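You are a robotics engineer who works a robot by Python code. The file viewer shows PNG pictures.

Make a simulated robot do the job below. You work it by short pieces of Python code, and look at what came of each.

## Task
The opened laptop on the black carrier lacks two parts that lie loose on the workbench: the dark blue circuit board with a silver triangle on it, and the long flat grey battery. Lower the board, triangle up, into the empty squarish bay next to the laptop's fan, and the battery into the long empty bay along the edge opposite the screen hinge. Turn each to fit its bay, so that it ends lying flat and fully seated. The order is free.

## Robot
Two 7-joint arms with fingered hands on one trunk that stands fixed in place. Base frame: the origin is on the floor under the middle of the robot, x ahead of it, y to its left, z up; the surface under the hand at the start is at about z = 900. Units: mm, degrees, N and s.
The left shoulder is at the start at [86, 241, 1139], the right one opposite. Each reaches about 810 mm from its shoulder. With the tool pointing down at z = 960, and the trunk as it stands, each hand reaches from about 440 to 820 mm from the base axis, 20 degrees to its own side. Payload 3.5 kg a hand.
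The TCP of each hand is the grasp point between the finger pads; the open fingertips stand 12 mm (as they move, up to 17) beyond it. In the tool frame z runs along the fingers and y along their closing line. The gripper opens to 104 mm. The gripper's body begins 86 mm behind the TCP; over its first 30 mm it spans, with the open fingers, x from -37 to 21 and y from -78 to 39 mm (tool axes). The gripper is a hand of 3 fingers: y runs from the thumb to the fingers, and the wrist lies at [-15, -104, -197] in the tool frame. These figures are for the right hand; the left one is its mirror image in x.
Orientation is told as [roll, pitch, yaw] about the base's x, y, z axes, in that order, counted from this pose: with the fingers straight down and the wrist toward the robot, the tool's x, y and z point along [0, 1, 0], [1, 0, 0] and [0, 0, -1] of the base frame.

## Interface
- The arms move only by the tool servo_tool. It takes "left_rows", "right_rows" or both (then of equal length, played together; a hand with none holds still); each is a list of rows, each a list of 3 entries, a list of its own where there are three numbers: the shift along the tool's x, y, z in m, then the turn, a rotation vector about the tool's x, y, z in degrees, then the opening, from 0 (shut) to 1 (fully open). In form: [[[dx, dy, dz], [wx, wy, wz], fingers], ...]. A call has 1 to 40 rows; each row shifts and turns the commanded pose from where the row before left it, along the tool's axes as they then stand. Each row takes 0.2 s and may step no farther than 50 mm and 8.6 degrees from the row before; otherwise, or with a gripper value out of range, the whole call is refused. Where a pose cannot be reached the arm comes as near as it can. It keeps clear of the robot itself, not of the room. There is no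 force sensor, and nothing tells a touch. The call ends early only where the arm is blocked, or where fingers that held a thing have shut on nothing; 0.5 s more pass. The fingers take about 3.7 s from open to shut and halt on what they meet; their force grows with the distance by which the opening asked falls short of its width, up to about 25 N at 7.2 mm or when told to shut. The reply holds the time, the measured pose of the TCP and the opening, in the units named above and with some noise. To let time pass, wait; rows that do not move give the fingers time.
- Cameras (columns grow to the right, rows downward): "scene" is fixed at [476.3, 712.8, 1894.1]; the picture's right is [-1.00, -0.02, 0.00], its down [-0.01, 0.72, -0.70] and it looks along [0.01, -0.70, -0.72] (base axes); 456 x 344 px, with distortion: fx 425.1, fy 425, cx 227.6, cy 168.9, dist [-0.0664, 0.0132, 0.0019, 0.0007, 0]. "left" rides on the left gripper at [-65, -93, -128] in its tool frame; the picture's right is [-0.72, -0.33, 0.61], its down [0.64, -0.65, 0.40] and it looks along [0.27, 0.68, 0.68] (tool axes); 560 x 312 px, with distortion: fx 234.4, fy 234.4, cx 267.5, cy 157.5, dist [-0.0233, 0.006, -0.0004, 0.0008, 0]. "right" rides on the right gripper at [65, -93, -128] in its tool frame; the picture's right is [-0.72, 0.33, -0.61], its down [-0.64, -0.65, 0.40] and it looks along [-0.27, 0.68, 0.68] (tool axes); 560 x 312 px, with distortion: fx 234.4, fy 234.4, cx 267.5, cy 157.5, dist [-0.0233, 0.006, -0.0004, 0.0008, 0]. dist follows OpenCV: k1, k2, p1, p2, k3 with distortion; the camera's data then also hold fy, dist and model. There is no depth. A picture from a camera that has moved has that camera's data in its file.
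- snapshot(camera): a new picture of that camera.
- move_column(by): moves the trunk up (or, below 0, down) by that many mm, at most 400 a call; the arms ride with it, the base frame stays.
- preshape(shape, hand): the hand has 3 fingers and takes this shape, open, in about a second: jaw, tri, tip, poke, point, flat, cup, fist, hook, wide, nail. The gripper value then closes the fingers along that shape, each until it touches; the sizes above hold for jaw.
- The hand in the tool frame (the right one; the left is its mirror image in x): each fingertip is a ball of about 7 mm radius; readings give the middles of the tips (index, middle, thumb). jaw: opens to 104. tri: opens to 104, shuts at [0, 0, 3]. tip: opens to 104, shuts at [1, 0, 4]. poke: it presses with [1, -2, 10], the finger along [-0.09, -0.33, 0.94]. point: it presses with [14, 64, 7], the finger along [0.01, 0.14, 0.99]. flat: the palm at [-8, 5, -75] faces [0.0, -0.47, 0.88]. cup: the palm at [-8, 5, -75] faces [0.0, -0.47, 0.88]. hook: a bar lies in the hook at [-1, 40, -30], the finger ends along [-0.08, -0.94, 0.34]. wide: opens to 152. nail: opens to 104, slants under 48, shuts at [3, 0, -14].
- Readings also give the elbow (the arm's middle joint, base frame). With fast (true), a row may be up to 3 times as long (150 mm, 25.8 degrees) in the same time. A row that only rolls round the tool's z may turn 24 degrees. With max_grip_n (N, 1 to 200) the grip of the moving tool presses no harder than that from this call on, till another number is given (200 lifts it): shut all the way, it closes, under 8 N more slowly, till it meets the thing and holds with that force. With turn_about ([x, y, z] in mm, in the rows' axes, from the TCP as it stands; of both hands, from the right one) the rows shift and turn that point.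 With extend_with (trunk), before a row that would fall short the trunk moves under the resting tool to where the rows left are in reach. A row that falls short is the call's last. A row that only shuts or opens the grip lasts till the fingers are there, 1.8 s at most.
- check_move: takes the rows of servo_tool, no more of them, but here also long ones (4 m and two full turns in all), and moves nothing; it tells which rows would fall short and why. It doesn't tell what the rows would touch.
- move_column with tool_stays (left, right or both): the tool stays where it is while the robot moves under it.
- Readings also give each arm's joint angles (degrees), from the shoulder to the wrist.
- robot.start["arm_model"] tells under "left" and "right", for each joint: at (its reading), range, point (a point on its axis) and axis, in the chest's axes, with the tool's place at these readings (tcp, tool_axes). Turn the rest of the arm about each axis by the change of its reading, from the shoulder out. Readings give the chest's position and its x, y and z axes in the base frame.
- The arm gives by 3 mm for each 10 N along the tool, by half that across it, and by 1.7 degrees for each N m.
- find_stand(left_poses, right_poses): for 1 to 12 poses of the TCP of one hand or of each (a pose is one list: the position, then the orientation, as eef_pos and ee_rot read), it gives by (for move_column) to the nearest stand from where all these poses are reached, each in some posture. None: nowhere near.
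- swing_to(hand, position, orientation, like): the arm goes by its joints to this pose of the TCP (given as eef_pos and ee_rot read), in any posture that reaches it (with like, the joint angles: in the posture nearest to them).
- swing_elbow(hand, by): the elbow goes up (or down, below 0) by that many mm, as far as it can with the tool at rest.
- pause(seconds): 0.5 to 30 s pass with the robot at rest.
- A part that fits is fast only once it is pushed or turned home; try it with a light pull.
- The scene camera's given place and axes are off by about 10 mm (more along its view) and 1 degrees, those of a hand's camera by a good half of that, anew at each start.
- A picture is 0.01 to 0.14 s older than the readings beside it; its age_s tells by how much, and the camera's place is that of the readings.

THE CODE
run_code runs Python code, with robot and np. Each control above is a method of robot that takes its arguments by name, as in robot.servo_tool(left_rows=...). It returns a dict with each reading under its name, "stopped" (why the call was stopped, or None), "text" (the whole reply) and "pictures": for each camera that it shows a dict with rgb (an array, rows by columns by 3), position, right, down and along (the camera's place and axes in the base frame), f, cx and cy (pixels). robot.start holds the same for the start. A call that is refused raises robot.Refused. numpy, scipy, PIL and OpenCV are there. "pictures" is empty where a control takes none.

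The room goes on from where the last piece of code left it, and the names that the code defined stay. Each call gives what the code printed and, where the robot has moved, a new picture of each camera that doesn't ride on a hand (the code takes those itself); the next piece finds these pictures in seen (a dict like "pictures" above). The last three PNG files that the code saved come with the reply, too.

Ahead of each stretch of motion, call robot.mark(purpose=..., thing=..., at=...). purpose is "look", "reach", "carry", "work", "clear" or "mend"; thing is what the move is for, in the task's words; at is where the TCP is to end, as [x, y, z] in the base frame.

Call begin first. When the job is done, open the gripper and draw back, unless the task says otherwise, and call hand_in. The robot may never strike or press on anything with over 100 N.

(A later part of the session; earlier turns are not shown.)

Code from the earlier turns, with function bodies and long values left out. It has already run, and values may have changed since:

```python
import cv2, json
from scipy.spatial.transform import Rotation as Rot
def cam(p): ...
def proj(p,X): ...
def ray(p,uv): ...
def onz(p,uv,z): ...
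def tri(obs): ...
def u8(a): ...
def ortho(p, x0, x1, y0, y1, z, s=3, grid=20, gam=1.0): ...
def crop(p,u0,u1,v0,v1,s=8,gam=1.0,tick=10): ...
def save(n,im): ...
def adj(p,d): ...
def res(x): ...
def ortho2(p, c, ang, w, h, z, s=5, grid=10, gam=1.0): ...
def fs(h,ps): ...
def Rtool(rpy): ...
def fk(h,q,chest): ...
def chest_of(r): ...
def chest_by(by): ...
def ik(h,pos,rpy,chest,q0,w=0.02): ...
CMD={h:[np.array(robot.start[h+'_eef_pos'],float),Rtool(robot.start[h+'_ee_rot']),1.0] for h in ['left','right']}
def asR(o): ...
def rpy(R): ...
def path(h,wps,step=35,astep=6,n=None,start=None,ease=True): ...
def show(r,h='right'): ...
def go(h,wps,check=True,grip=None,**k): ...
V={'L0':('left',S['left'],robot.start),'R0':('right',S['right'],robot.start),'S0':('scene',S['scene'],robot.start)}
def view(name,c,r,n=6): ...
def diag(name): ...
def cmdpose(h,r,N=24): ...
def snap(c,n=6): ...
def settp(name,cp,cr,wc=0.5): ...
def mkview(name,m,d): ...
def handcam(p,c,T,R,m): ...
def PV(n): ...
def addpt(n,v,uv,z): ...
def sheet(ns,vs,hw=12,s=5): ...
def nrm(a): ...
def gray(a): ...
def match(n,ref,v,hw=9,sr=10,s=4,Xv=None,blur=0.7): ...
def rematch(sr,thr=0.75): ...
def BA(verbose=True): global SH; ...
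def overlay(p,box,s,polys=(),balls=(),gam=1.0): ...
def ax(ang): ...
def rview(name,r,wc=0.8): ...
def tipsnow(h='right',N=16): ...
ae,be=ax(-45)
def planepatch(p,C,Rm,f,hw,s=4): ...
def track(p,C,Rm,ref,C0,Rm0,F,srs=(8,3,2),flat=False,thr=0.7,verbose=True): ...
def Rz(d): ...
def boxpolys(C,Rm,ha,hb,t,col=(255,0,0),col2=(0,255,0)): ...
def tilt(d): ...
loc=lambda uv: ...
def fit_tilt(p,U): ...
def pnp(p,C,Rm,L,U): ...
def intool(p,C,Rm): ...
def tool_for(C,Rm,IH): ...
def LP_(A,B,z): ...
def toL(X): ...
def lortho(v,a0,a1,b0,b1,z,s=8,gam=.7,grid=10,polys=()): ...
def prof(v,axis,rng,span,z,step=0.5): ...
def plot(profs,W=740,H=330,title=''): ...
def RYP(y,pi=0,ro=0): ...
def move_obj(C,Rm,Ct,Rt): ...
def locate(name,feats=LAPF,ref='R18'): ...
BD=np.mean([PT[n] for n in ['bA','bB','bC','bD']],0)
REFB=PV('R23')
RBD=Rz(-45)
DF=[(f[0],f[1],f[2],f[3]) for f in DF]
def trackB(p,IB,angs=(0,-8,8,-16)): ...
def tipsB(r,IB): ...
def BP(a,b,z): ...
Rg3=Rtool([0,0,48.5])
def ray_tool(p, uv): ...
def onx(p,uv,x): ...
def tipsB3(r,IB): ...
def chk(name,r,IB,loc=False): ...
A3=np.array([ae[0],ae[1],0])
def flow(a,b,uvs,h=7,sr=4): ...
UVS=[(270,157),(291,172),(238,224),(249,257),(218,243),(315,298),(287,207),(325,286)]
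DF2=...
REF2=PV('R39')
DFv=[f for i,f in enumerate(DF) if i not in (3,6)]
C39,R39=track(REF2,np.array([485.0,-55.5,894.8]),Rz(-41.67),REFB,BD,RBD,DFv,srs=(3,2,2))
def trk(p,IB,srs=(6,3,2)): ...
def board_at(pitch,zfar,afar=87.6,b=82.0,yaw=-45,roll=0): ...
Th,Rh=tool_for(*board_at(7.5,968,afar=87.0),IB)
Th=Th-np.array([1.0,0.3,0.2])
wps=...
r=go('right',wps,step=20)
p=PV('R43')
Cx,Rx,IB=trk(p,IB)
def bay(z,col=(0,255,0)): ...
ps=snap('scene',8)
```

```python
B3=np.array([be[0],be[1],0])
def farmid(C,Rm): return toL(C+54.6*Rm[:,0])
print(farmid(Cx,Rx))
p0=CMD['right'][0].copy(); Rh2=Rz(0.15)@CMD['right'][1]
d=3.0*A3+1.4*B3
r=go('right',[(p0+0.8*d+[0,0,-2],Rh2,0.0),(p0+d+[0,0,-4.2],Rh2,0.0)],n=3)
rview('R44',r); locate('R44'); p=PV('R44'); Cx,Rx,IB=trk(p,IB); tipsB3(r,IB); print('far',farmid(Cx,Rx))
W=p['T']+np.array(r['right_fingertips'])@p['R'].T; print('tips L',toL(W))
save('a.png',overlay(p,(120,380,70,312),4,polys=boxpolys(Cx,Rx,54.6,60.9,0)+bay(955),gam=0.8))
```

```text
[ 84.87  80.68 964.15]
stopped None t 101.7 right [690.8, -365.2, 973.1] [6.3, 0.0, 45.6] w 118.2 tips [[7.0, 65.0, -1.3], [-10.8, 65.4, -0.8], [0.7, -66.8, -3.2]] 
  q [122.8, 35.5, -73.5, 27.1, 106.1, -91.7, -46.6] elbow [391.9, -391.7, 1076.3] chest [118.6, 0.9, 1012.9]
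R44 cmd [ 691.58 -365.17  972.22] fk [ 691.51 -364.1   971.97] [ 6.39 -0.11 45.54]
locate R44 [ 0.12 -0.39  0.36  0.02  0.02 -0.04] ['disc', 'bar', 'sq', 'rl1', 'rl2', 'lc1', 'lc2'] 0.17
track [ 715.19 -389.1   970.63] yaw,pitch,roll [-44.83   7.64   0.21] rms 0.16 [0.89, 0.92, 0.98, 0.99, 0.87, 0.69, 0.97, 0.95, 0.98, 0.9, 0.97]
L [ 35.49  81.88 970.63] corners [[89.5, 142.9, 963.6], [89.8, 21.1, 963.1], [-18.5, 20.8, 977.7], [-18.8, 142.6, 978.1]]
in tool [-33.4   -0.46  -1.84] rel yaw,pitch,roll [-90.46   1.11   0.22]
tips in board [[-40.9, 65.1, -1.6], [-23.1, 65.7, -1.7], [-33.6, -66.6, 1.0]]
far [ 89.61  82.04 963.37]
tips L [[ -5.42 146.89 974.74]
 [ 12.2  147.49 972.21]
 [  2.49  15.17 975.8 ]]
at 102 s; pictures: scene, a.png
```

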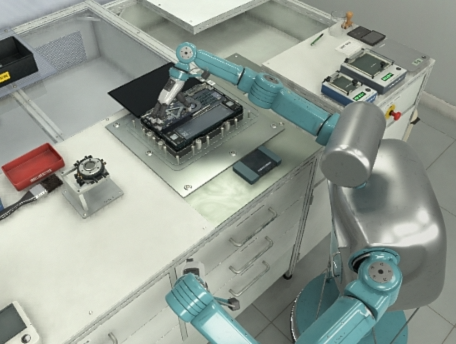

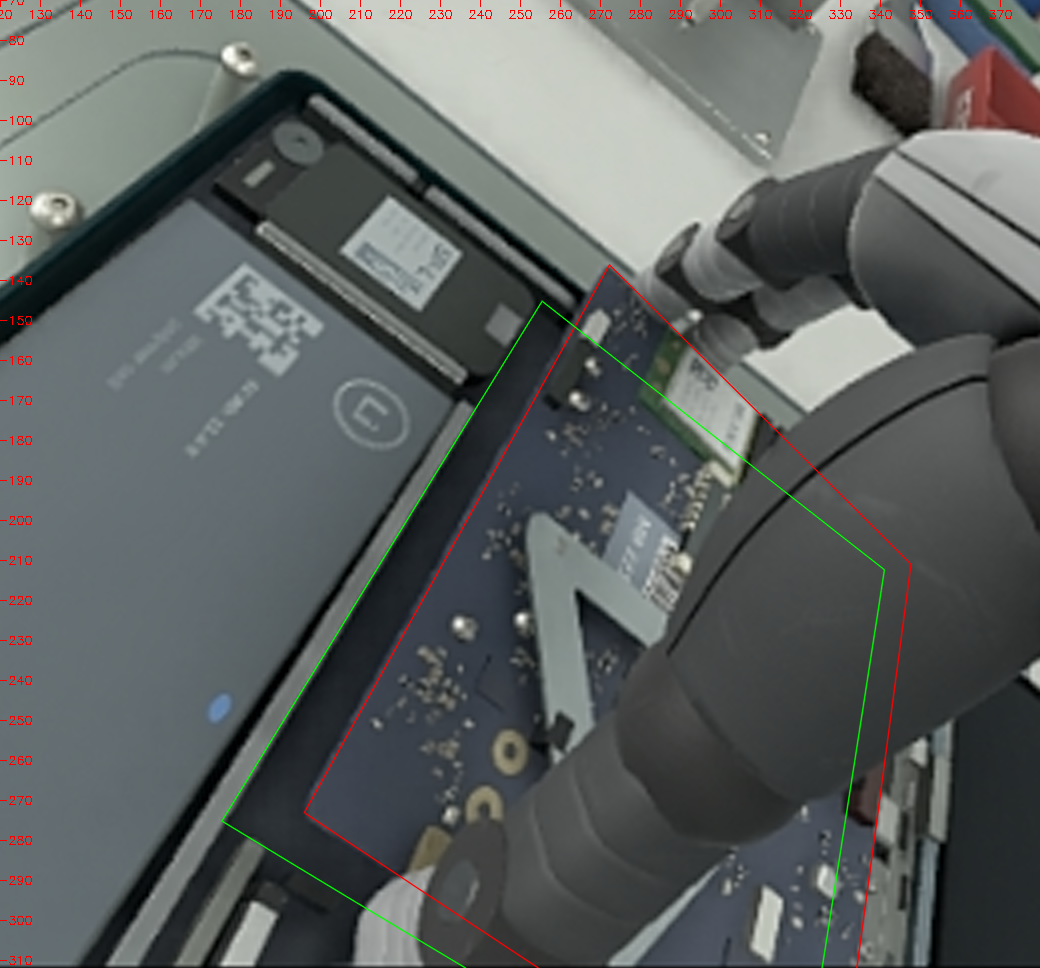

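```python
print(tipsnow())
ims=[]
for nm in ('R18','R21','R22','R23'):
    q=PV(nm); u,v=proj(q,LP_(90,132,957)).round().astype(int); h=22
    pol=[([LP_(89.5,126,z),LP_(89.5,148,z)],c) for z,c in ((951.6,(0,255,0)),(957,(255,255,0)),(961.7,(255,0,0)))]
    try: ims.append(np.vstack([overlay(q,(u-h,u+h,v-h,v+h),9,gam=0.7),overlay(q,(u-h,u+h,v-h,v+h),9,polys=pol,gam=0.7)]))
    except Exception as e: print(nm,e)
save('a.png',np.hstack(ims))
ps=snap('scene',12); save('b.png',np.hstack([crop(ps,125,185,90,145,s=12,gam=.7),crop(V['S24'][1],125,185,90,145,s=12,gam=.7)]))
for nm in V:
    if nm[0] in 'RL':
        try:
            q=PV(nm); X=LP_(90,135,958); uv=proj(q,X); dd=(X-q['position'])@np.array(q['along'])
            if dd>0 and 0<uv[0]<560 and 0<uv[1]<312: print(nm,uv.round(),toL(q['position']).round())
        except Exception as e: pass
```

```text
[[  6.45  64.63  -0.74]
 [-11.68  64.62   0.24]
 [ -0.64 -67.48  -2.67]]
R0 [272. 115.] [-298. -122. 1289.]
R1 [305. 165.] [-343.  113. 1271.]
R2 [354. 140.] [-343.  113. 1142.]
R3 [483. 250.] [-417.  382. 1061.]
R4 [501. 255.] [-383.  373. 1036.]
R5 [501. 255.] [-375.  370. 1035.]
R6 [482. 256.] [-375.  367. 1058.]
R7 [502. 256.] [-374.  370. 1033.]
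R8 [500. 255.] [-374.  369. 1036.]
R9 [493. 255.] [-374.  367. 1044.]
R10 [496. 255.] [-374.  367. 1040.]
R11 [500. 256.] [-375.  370. 1035.]
R12 [490. 225.] [-436.  346. 1037.]
R13 [425. 271.] [-482.  322. 1032.]
R14 [425. 271.] [-482.  322. 1032.]
L14 [130.  53.] [-570.  446. 1035.]
R15 [436. 270.] [-477.  323. 1012.]
L15 [129.  53.] [-570.  445. 1032.]
R16 [431. 270.] [-481.  322. 1008.]
R17 [449. 270.] [-454.  323. 1046.]
R18 [203.  44.] [-152.   62. 1135.]
R19 [219.  19.] [-146.   62. 1111.]
R20 [219.  19.] [-144.   62. 1110.]
R21 [217.  25.] [-151.   72. 1100.]
R22 [241.  68.] [-166.   85. 1132.]
R43 [343. 222.] [ -52.  -12. 1114.]
R44 [343. 219.] [ -48.  -11. 1110.]
at 102 s; pictures: scene, a.png, b.png
```

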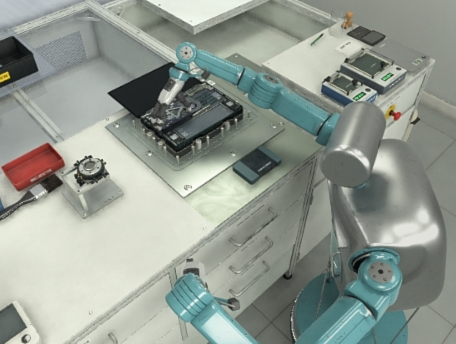

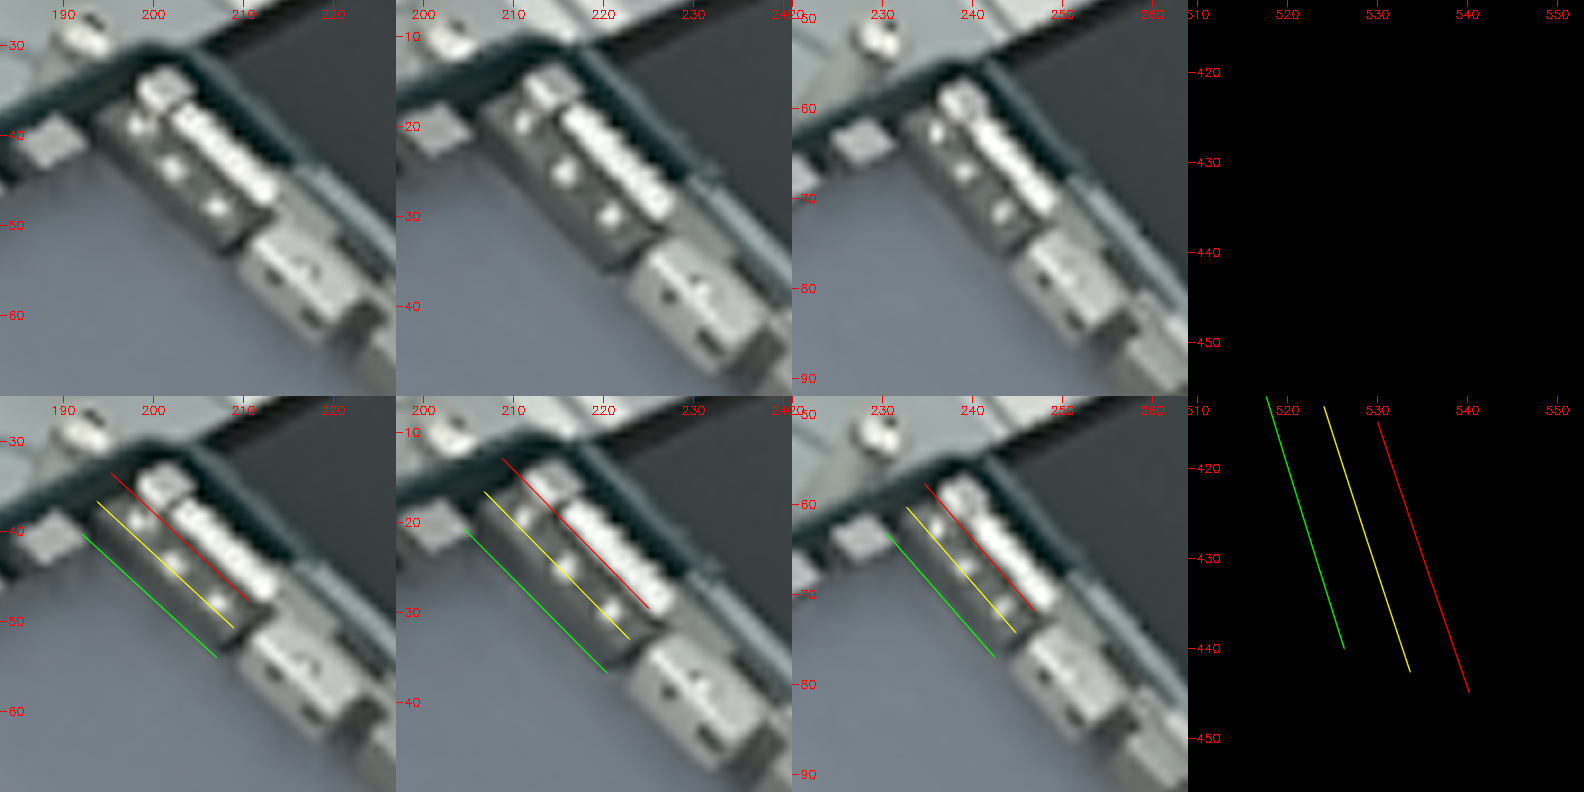

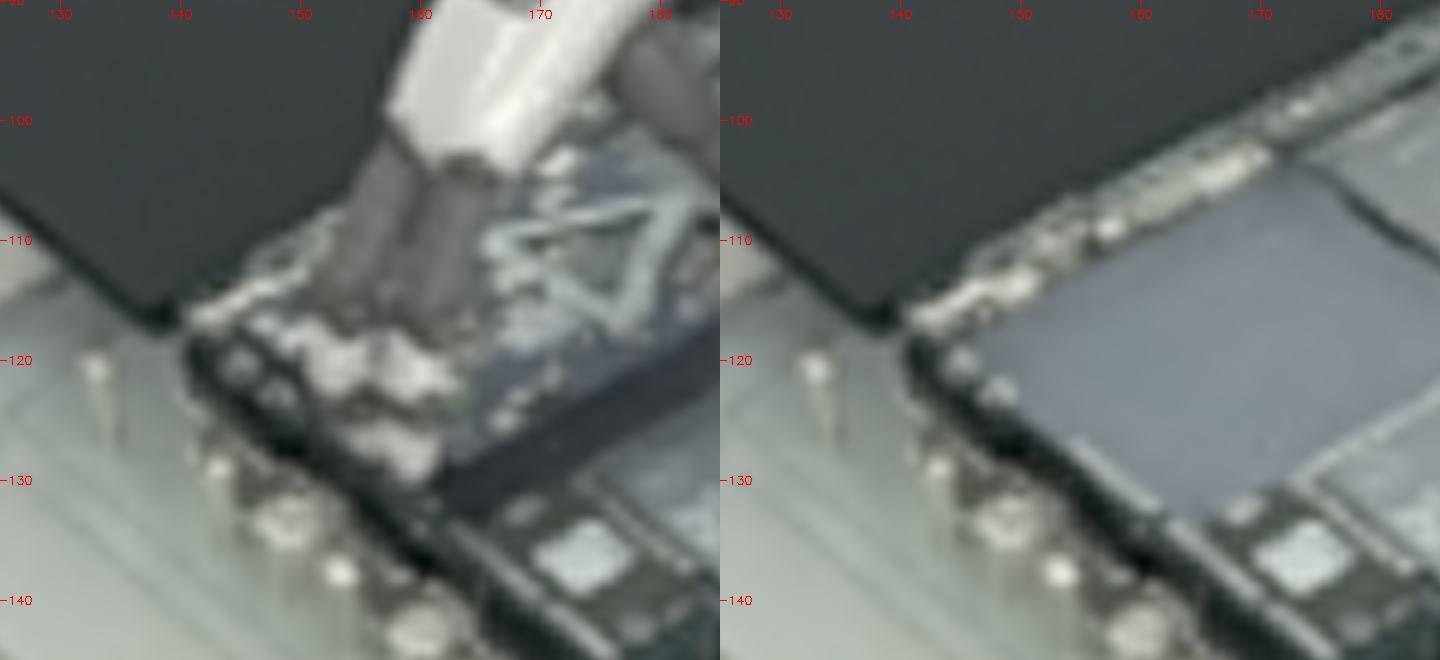

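```python
p0=CMD['right'][0].copy(); d=-2.2*A3+0.2*B3
r=go('right',[(p0+0.9*d+[0,0,-0.5],Rh2,0.0),(p0+d+[0,0,-4.0],Rh2,0.0)],n=4)
def look(name,r):
    global p,Cx,Rx,IB,W
    rview(name,r); locate(name); p=PV(name); Cx,Rx,IB=trk(p,IB); tipsB3(r,IB); print('far',farmid(Cx,Rx))
    W=p['T']+np.array(r['right_fingertips'])@p['R'].T; print('tips L',toL(W).round(1).tolist(),'now',tipsnow().round(1).tolist())
    save('a.png',overlay(p,(120,380,70,312),4,polys=boxpolys(Cx,Rx,54.6,60.9,0)+bay(955),gam=0.8))
look('R45',r)
```

```text
stopped None t 102.9 right [690.3, -362.7, 968.7] [6.3, -0.3, 45.5] w 118.2 tips [[5.0, 64.8, -1.2], [-10.8, 65.4, -0.8], [0.7, -66.8, -3.2]] 
  q [121.7, 37.5, -73.1, 31.3, 106.4, -90.5, -44.7] elbow [385.1, -399.3, 1068.7] chest [118.5, 1.0, 1012.9]
R45 cmd [ 690.17 -363.48  968.22] fk [ 690.32 -362.75  968.32] [ 6.34 -0.43 45.42]
locate R45 [ 0.28  0.12  0.46  0.02  0.01 -0.04] ['disc', 'bar', 'rl1', 'rl2', 'lc1', 'lc2'] 0.21
track [ 713.96 -386.91  966.61] yaw,pitch,roll [-44.9    7.91   0.32] rms 0.13 [0.9, 0.93, 0.98, 0.99, 0.91, 0.71, 0.97, 0.95, 0.99, 0.61, 0.95]
L [ 33.07  82.55 966.61] corners [[87.1, 143.5, 959.4], [87.2, 21.7, 958.8], [-20.9, 21.6, 973.8], [-21.1, 143.4, 974.5]]
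in tool [-33.39  -0.5   -1.69] rel yaw,pitch,roll [-90.49   1.4    0.2 ]
tips in board [[-38.9, 65.0, -1.7], [-23.1, 65.7, -1.7], [-33.5, -66.6, 0.9]]
far [ 87.15  82.65 959.09]
tips L [[-5.8, 147.5, 970.7], [9.9, 148.2, 968.5], [0.0, 15.9, 971.8]] now [[5.5, 64.5, -0.8], [-11.6, 64.4, 0.2], [-0.4, -67.6, -2.7]]
at 103 s; pictures: scene, a.png
```

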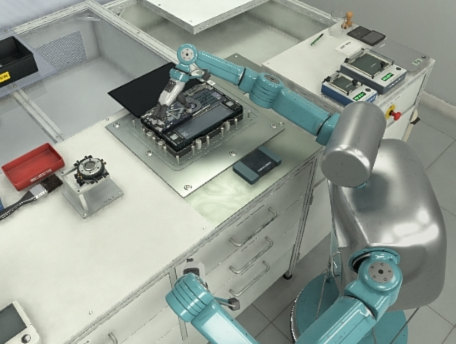

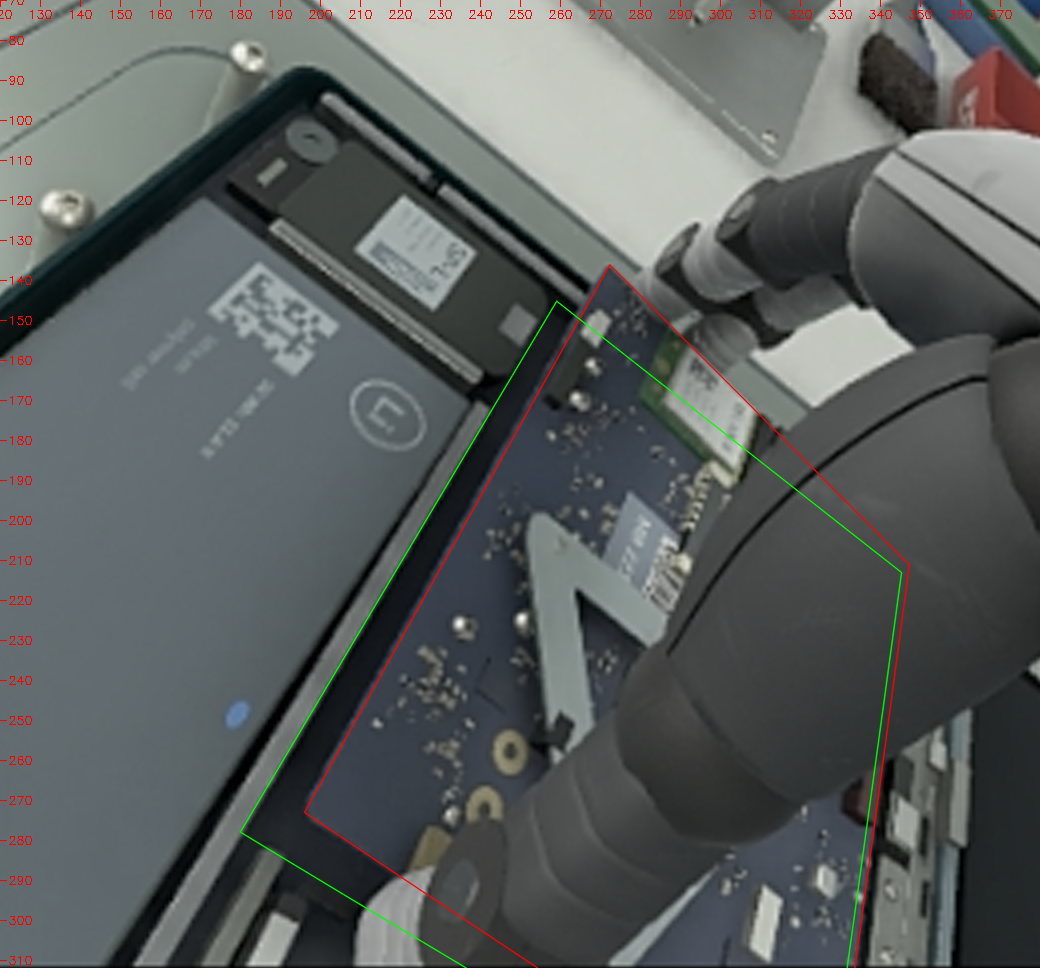

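```python
p0=CMD['right'][0].copy()
for lean in (2.4,2.0,1.5,1.0,0):
    D=Rot.from_rotvec(B3*np.radians(lean)).as_matrix(); pv=W[1]-(p['T']-p0)
    pn=pv+D@(p0-pv)+0.5*A3-0.4*B3+[0,0,-2.6]; Rn=D@Rh2
    rows,end=path('right',[(pn,Rn,0.0)],n=5); t=robot.check_move(right_rows=rows)['text']; print(lean,rpy(Rn),t[:150])
    rows2,_=path('right',[(pn+2*A3,Rn,0.0)],n=5); t2=robot.check_move(right_rows=rows2)['text']; print('   +2:',t2[:120])
    if 'every row' in t and 'every row' in t2: break
r=go('right',[(pn,Rn,0.0)],n=5); look('R46',r)
```

```text
2.4 [ 9.02 -0.05 45.74] every row is in reach
right fingertips at the last pose, as now bent (base frame): [[732.0, -314.0, 968.0], [743.0, -326.0, 964.0], [644.0, -413.0, 96
   +2: every row is in reach
right fingertips at the last pose, as now bent (base frame): [[733.0, -316.0, 968.0], [745.0, -327
stopped None t 104.2 right [691.0, -364.3, 969.8] [8.7, -0.9, 45.8] w 117.2 tips [[5.9, 66.3, -0.9], [-10.9, 65.2, 0.8], [0.7, -66.8, -3.2]] 
  q [123.2, 31.5, -72.8, 17.1, 106.7, -94.1, -51.2] elbow [397.8, -374.0, 1082.1] chest [118.2, 1.3, 1012.9]
R46 cmd [ 690.25 -364.13  966.04] fk [ 690.87 -363.74  967.94] [ 8.85 -0.98 45.74]
locate R46 [ 0.93  0.01  2.15  0.02 -0.   -0.03] ['disc', 'bar', 'rl1', 'rl2', 'lc1', 'lc2'] 0.18
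track [ 714.73 -387.48  964.49] yaw,pitch,roll [-44.77  11.35   0.32] rms 0.12 [0.88, 0.91, 0.98, 0.98, 0.87, 0.63, 0.97, 0.95, 0.99, 0.55, 0.97]
L [ 34.02  82.7  964.49] corners [[87.4, 143.8, 954.1], [87.7, 22.0, 953.4], [-19.3, 21.6, 974.9], [-19.7, 143.4, 975.6]]
in tool [-33.35  -0.45  -1.01] rel yaw,pitch,roll [-90.57   2.41  -0.06]
tips in board [[-39.9, 66.4, -1.7], [-23.0, 65.4, -2.7], [-33.5, -66.7, 0.7]]
far [ 87.55  82.91 953.75]
tips L [[-5.6, 148.9, 971.0], [10.7, 148.0, 966.7], [1.6, 15.9, 971.4]] now [[5.5, 65.4, -0.8], [-11.7, 64.3, 1.4], [-0.7, -67.5, -2.7]]
at 104 s; pictures: scene, a.png
```

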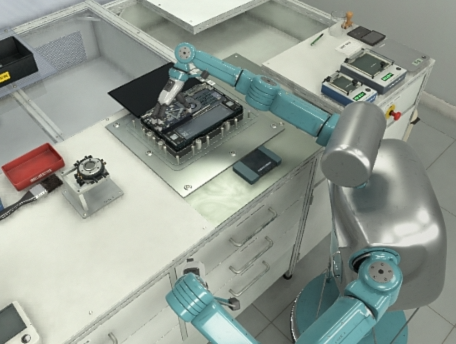

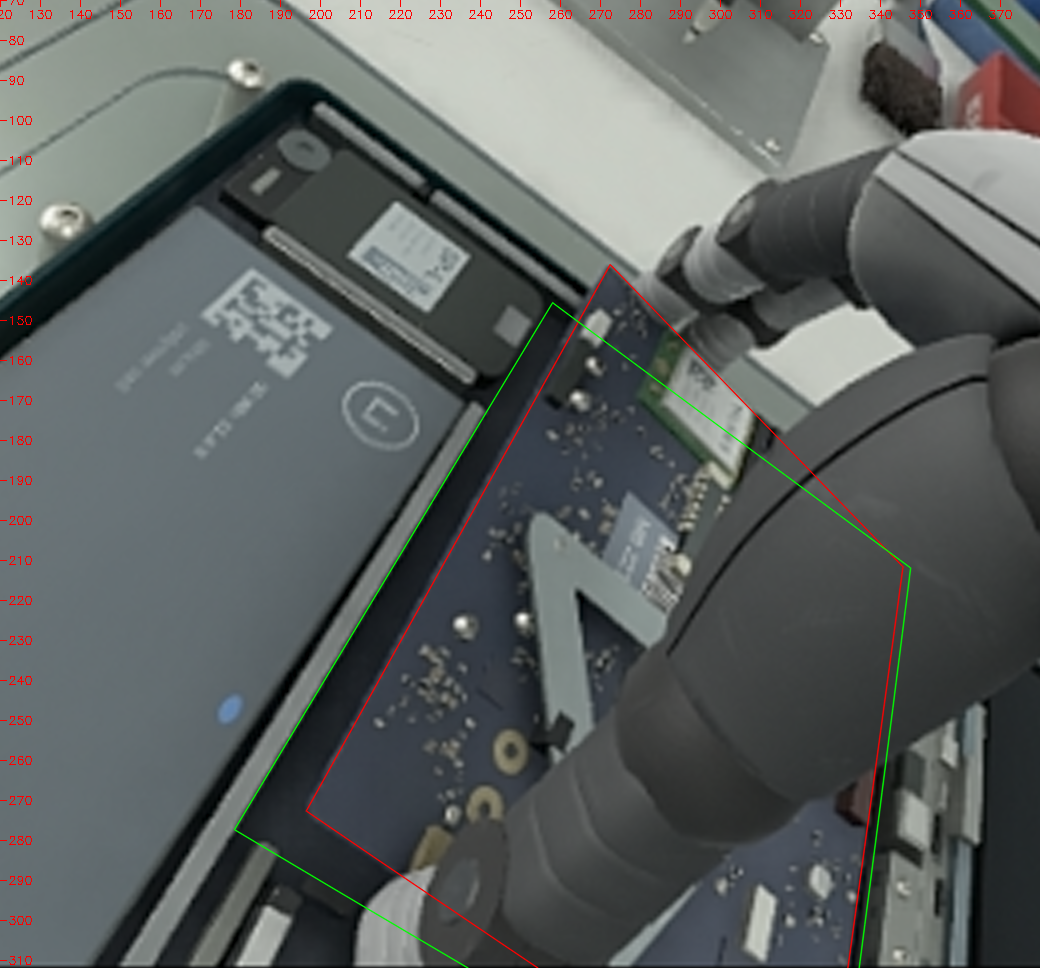

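```python
robot.mark(purpose='carry',thing='dark blue circuit board',at=np.round(CMD['right'][0],1).tolist())
r=robot.servo_tool(right_rows=[[[0,0,0],[0,0,0],g] for g in (0.785,0.807,0.83)]); CMD['right'][2]=0.83; show(r)
rview('R47',r,wc=0.4); locate('R47'); p=PV('R47')
save('a.png',overlay(p,(120,380,70,312),4,polys=bay(955),gam=0.8))
best=None
for pit in (0,3,7,11):
    try:
        C,Rm=board_at(pit,953.7,87.6,82.5); C,Rm=track(p,C,Rm,REF2,C39,R39,DF2,srs=(6,3,2)); print('  L',toL(C))
    except Exception as e: print(pit,'fail')
ps=snap('scene',8); save('b.png',crop(ps,120,260,60,180,s=7))
```

```text
stopped None t 105.6 right [690.3, -364.6, 966.2] [8.9, -0.1, 45.8] w 126.5 tips [[5.5, 70.0, -4.4], [-10.1, 71.0, -2.9], [0.6, -71.7, -5.3]] 
  q [122.9, 31.9, -73.1, 18.6, 106.4, -94.2, -50.4] elbow [397.2, -376.0, 1079.2] chest [118.6, 0.9, 1012.8]
R47 cmd [ 690.25 -364.13  966.04] fk [ 689.82 -363.32  964.74] [ 8.85 -0.   45.96]
locate R47 [-0.39 -0.62  0.32  0.02  0.01 -0.02] ['disc', 'bar', 'rl1', 'rl2', 'rl3', 'lc1', 'lc2'] 0.17
track [ 713.22 -388.01  953.08] yaw,pitch,roll [-44.13   0.68  -0.05] rms 0.26 [0.93, 0.92, 0.93, 0.94, 0.89, 0.74, 0.93, 0.96, 0.98, 0.75, 0.92]
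  L [ 33.33  81.25 953.08]
track [ 713.22 -388.02  953.08] yaw,pitch,roll [-44.12   0.68  -0.04] rms 0.26 [0.93, 0.92, 0.93, 0.94, 0.89, 0.74, 0.93, 0.96, 0.98, 0.75, 0.92]
  L [ 33.33  81.25 953.08]
track [ 713.22 -388.01  953.08] yaw,pitch,roll [-44.14   0.66  -0.04] rms 0.26 [0.93, 0.92, 0.93, 0.94, 0.89, 0.74, 0.93, 0.96, 0.98, 0.75, 0.92]
  L [ 33.32  81.25 953.08]
track [ 713.23 -388.02  953.07] yaw,pitch,roll [-44.12   0.66  -0.01] rms 0.25 [0.93, 0.92, 0.93, 0.94, 0.89, 0.74, 0.92, 0.96, 0.98, 0.75, 0.92]
  L [ 33.34  81.26 953.07]
at 106 s; pictures: scene, a.png, b.png
```

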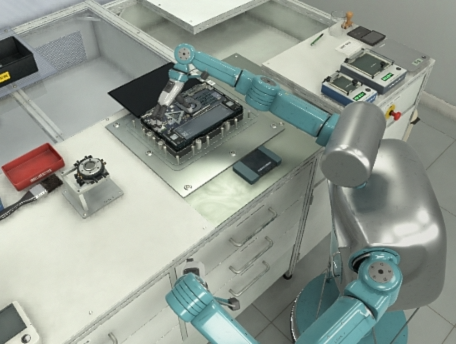

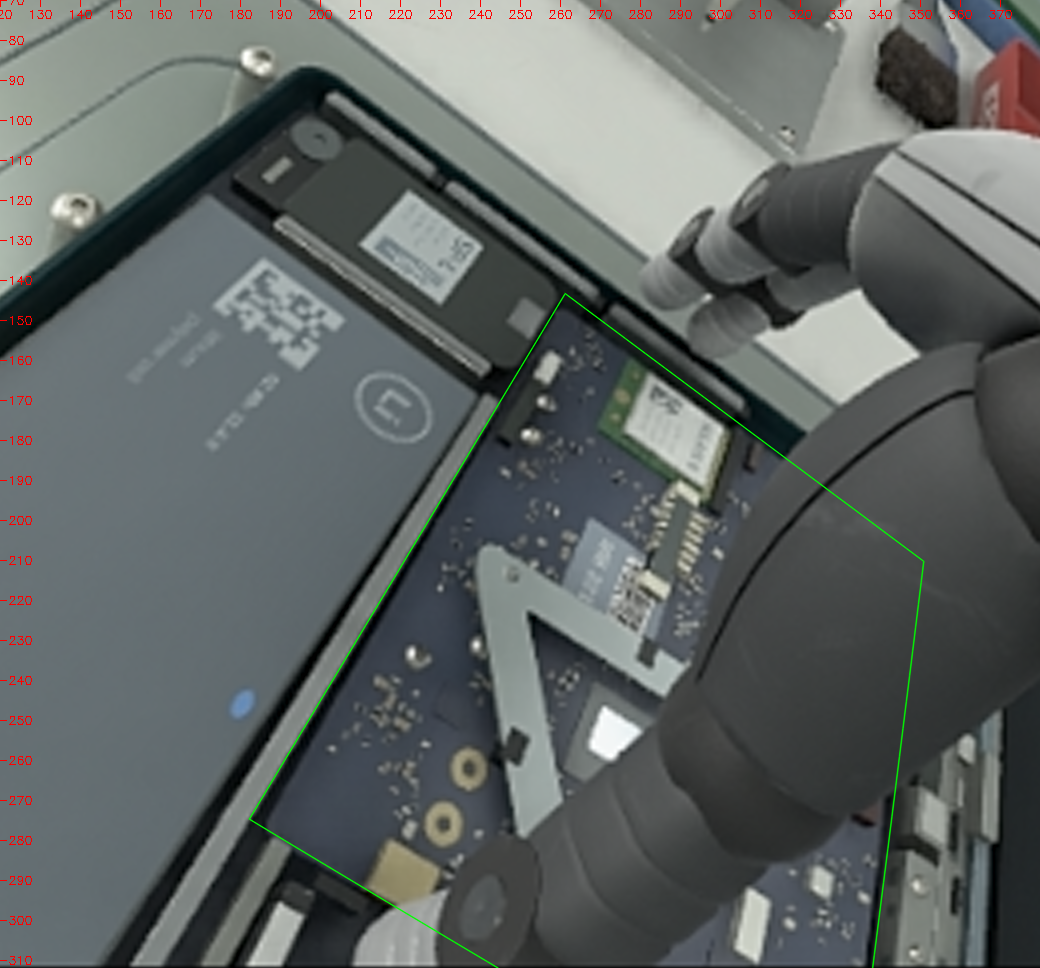

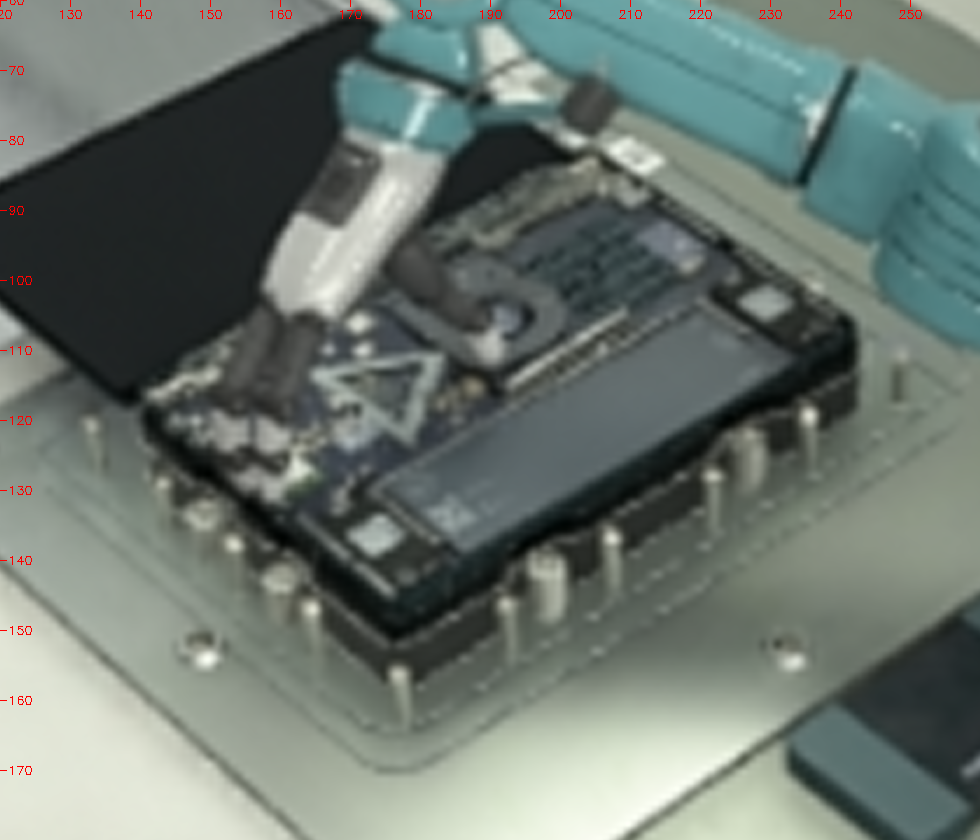

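```python
C47,R47=C.copy(),Rm.copy()
# refine the feature heights with the bench views (board flat there)
BV={}
for nm in ('R36','R37','R38','R39'):
    Fs=DF if nm=='R36' else DFv
    BV[nm]=track(PV(nm),C39,R39,REFB,BD,RBD,Fs,srs=(3,2,2))
def sc_h(f,h,nms):
    out=[]
    # keep the feature on its ray in the reference view
    X=C39+R39@np.array([f[0],f[1],f[3]]); d=R39.T@(X-REF2['position']); q=np.array([f[0],f[1],f[3]])+d*(h-f[3])/d[2]; g=(q[0],q[1],f[2],h)
    t=planepatch(REF2,C39,R39,g,g[2])
    for nm in nms: out.append(cv2.matchTemplate(planepatch(PV(nm),*BV[nm],g,g[2]),t,cv2.TM_CCOEFF_NORMED)[0,0])
    return np.array(out),g
DF3=[]
for f in DF2:
    hs=np.arange(-1,7,0.1); S=np.array([sc_h(f,h,('R36','R37','R38'))[0] for h in hs]); use=S.max(0)>0.88
    h=hs[S[:,use].sum(1).argmax()] if use.any() else f[3]; print(f,hs[S.argmax(0)],S.max(0),round(h,1))
    if use.any(): DF3.append(sc_h(f,h,())[1])
C47,R47=track(PV('R47'),C47,R47,REF2,C39,R39,DF3,srs=(3,2,2)); print(toL(C47),toL(boxpolys(C47,R47,54.6,60.9,0)[0][0][:4]))
save('a.png',lortho('R47',-40,100,0,160,953.3,s=7,polys=boxpolys(C47,R47,54.6,60.9,0),gam=.6))
save('b.png',crop(PV('R47'),165,255,225,312,s=11,gam=.55)); save('c.png',crop(PV('R47'),230,325,120,200,s=11,gam=.55))
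```

```text
track [485.13 -54.56 894.67] yaw,pitch,roll [-41.47  -0.05  -0.04] rms 0.16 [0.95, 0.93, 0.98, 0.86, 1.0, 0.99, 0.96, 0.95, 0.9, 0.85, 0.93, 0.78]
track [485.17 -55.02 893.99] yaw,pitch,roll [-41.66   0.02   0.  ] rms 0.16 [0.98, 0.95, 0.97, 0.99, 0.97, 0.89, 0.86, 0.94, 0.96, 0.75]
track [485.01 -55.25 894.56] yaw,pitch,roll [-41.68  -0.2   -0.08] rms 0.19 [0.97, 0.94, 0.97, 0.98, 0.93, 0.86, 0.85, 0.96, 0.94, 0.72]
track [484.98 -55.85 894.77] yaw,pitch,roll [-41.67  -0.02   0.07] rms 0.27 [0.96, 0.93, 0.96, 0.97, 0.84, 0.85, 0.8, 0.95, 0.95, 0.77]
(-20, 48, 12, 2.8) [2.6 2.6 2.3] [0.9  0.95 0.96] 2.6
(-23, 8, 6, 0) [0.7 0.6 1.1] [0.94 0.94 0.96] 0.7
(-39.5, -7, 6, 4.75) [5.4 4.5 3.5] [0.95 0.98 0.99] 4.9
(-30.5, -38, 5, 2.9) [1.9 0.8 0.8] [0.96 0.98 0.99] 1.5
(-43, 15, 5, 0.4) [0.9 1.  1.9] [0.84 0.88 0.88] 0.4
(-46, 53, 5, 0.3) [ 0.3 -0.5 -0.2] [0.82 0.65 0.79] 0.3
(-48, 35, 5.5, 1.5) [2.  3.4 2.5] [0.95 0.94 0.96] 2.5
(42, -22, 5, 1.5) [6.9 6.9 5. ] [ 0.38 -0.14  0.95] 5.0
(29, -33, 5, 1.5) [-1.   6.9  3.3] [-0.09 -0.24  0.76] 1.5
(48, -6, 4.5, 3) [ 6.5  2.4 -0.9] [-0.52 -0.01  0.47] 3
(-46, -27, 4, 1) [ 2.4  1.8 -0.9] [0.9  0.95 0.97] 2.1
track [ 712.88 -388.24  954.12] yaw,pitch,roll [-44.42  -0.34  -0.18] rms 0.22 [0.93, 0.93, 0.93, 0.94, 0.93, 0.96, 0.92]
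[ 33.25  80.85 954.12] [[ 87.23 142.3  954.25]
 [ 88.46  20.51 954.63]
 [-20.73  19.4  953.99]
 [-21.97 141.19 953.61]]
at 106 s; pictures: a.png, b.png, c.png
```

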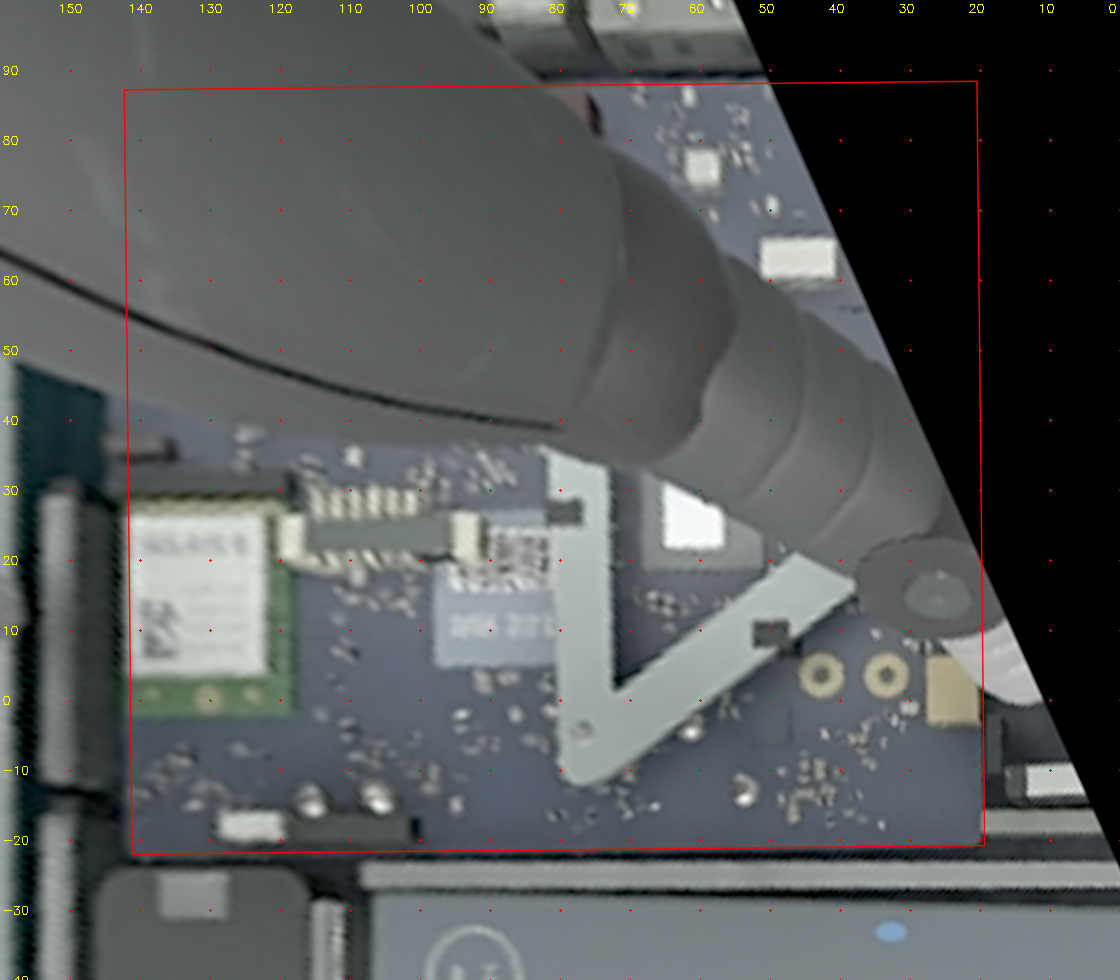

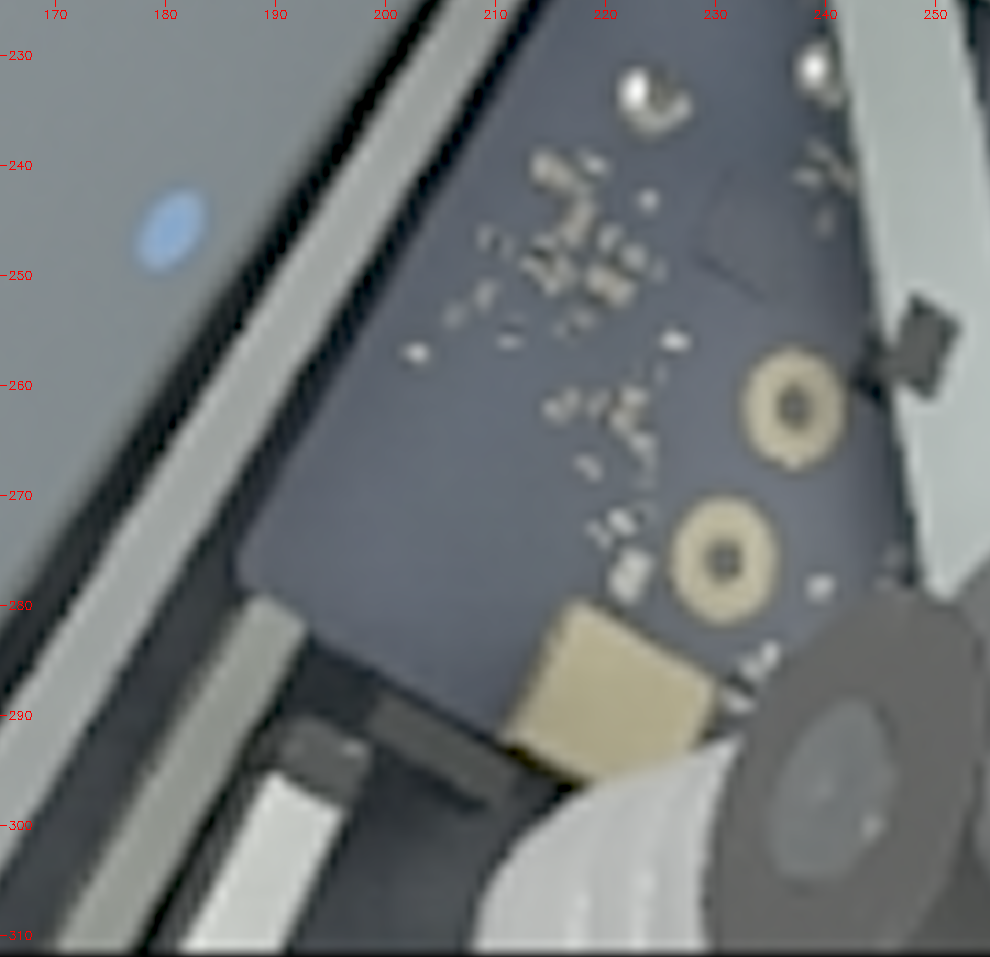

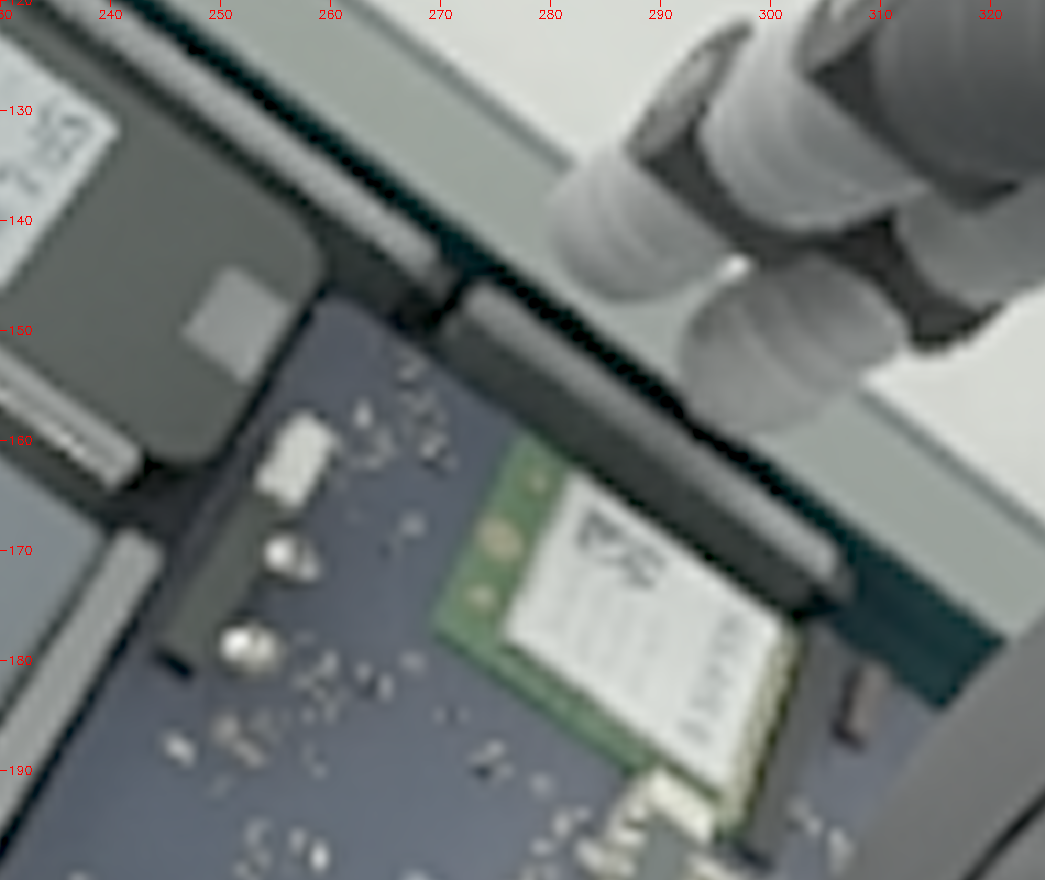

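```python
Rp=Rtool([0,0,-45]); PP=LP_(33,107,978)
robot.mark(purpose='reach',thing='dark blue circuit board',at=np.round(PP,1).tolist())
p0=CMD['right'][0].copy()
wps=[(p0+[0,0,14]-2*A3,Rtool([4,0,40]),0.83),(LP_(18,92,990),Rtool([0,0,0]),0.55),(PP+[0,0,8],Rtool([0,0,-40]),0.33),(PP,Rp,0.33)]
r=go('right',wps,step=12,astep=7.5)
rview('R48',r); locate('R48'); p=PV('R48'); W=p['T']+np.array(r['right_fingertips'])@p['R'].T; print('tips L',toL(W).round(1).tolist(),'now',tipsnow().round(1).tolist())
CB,RB=LP_(33.3,81.0,953.6),Rz(-44.3)
save('a.png',overlay(p,(120,440,70,312),4,polys=boxpolys(CB,RB,54.6,60.9,0),balls=[(np.array([w[0],w[1],953.6]),2) for w in W],gam=0.8))
save('b.png',lortho('R48',-40,100,0,160,953.6,s=7,polys=boxpolys(CB,RB,54.6,60.9,0),gam=.6))
```

```text
stopped None t 109.3 right [731.5, -370.5, 976.8] [-0.1, -0.2, -45.3] w 49.7 tips [[6.4, 32.4, 3.8], [-10.5, 32.2, 4.4], [0.1, -32.7, 3.0]] 
  q [129.4, 33.5, -94.4, 55.3, 66.1, -89.3, 63.3] elbow [389.6, -384.3, 1096.8] chest [118.4, 0.9, 1013.2]
R48 cmd [ 731.19 -369.57  978.  ] fk [ 731.3  -370.01  976.88] [ -0.08  -0.13 -45.26]
locate R48 [ 1.55  0.22 -0.47 -0.   -0.01 -0.02] ['sq', 'rl3'] 0.1
tips L [[66.5, 114.5, 973.5], [66.2, 97.6, 973.0], [1.4, 108.4, 974.3]] now [[5.2, 32.7, 4.5], [-11.8, 32.7, 4.5], [-0.8, -32.4, 3.4]]
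at 109 s; pictures: scene, a.png, b.png
```

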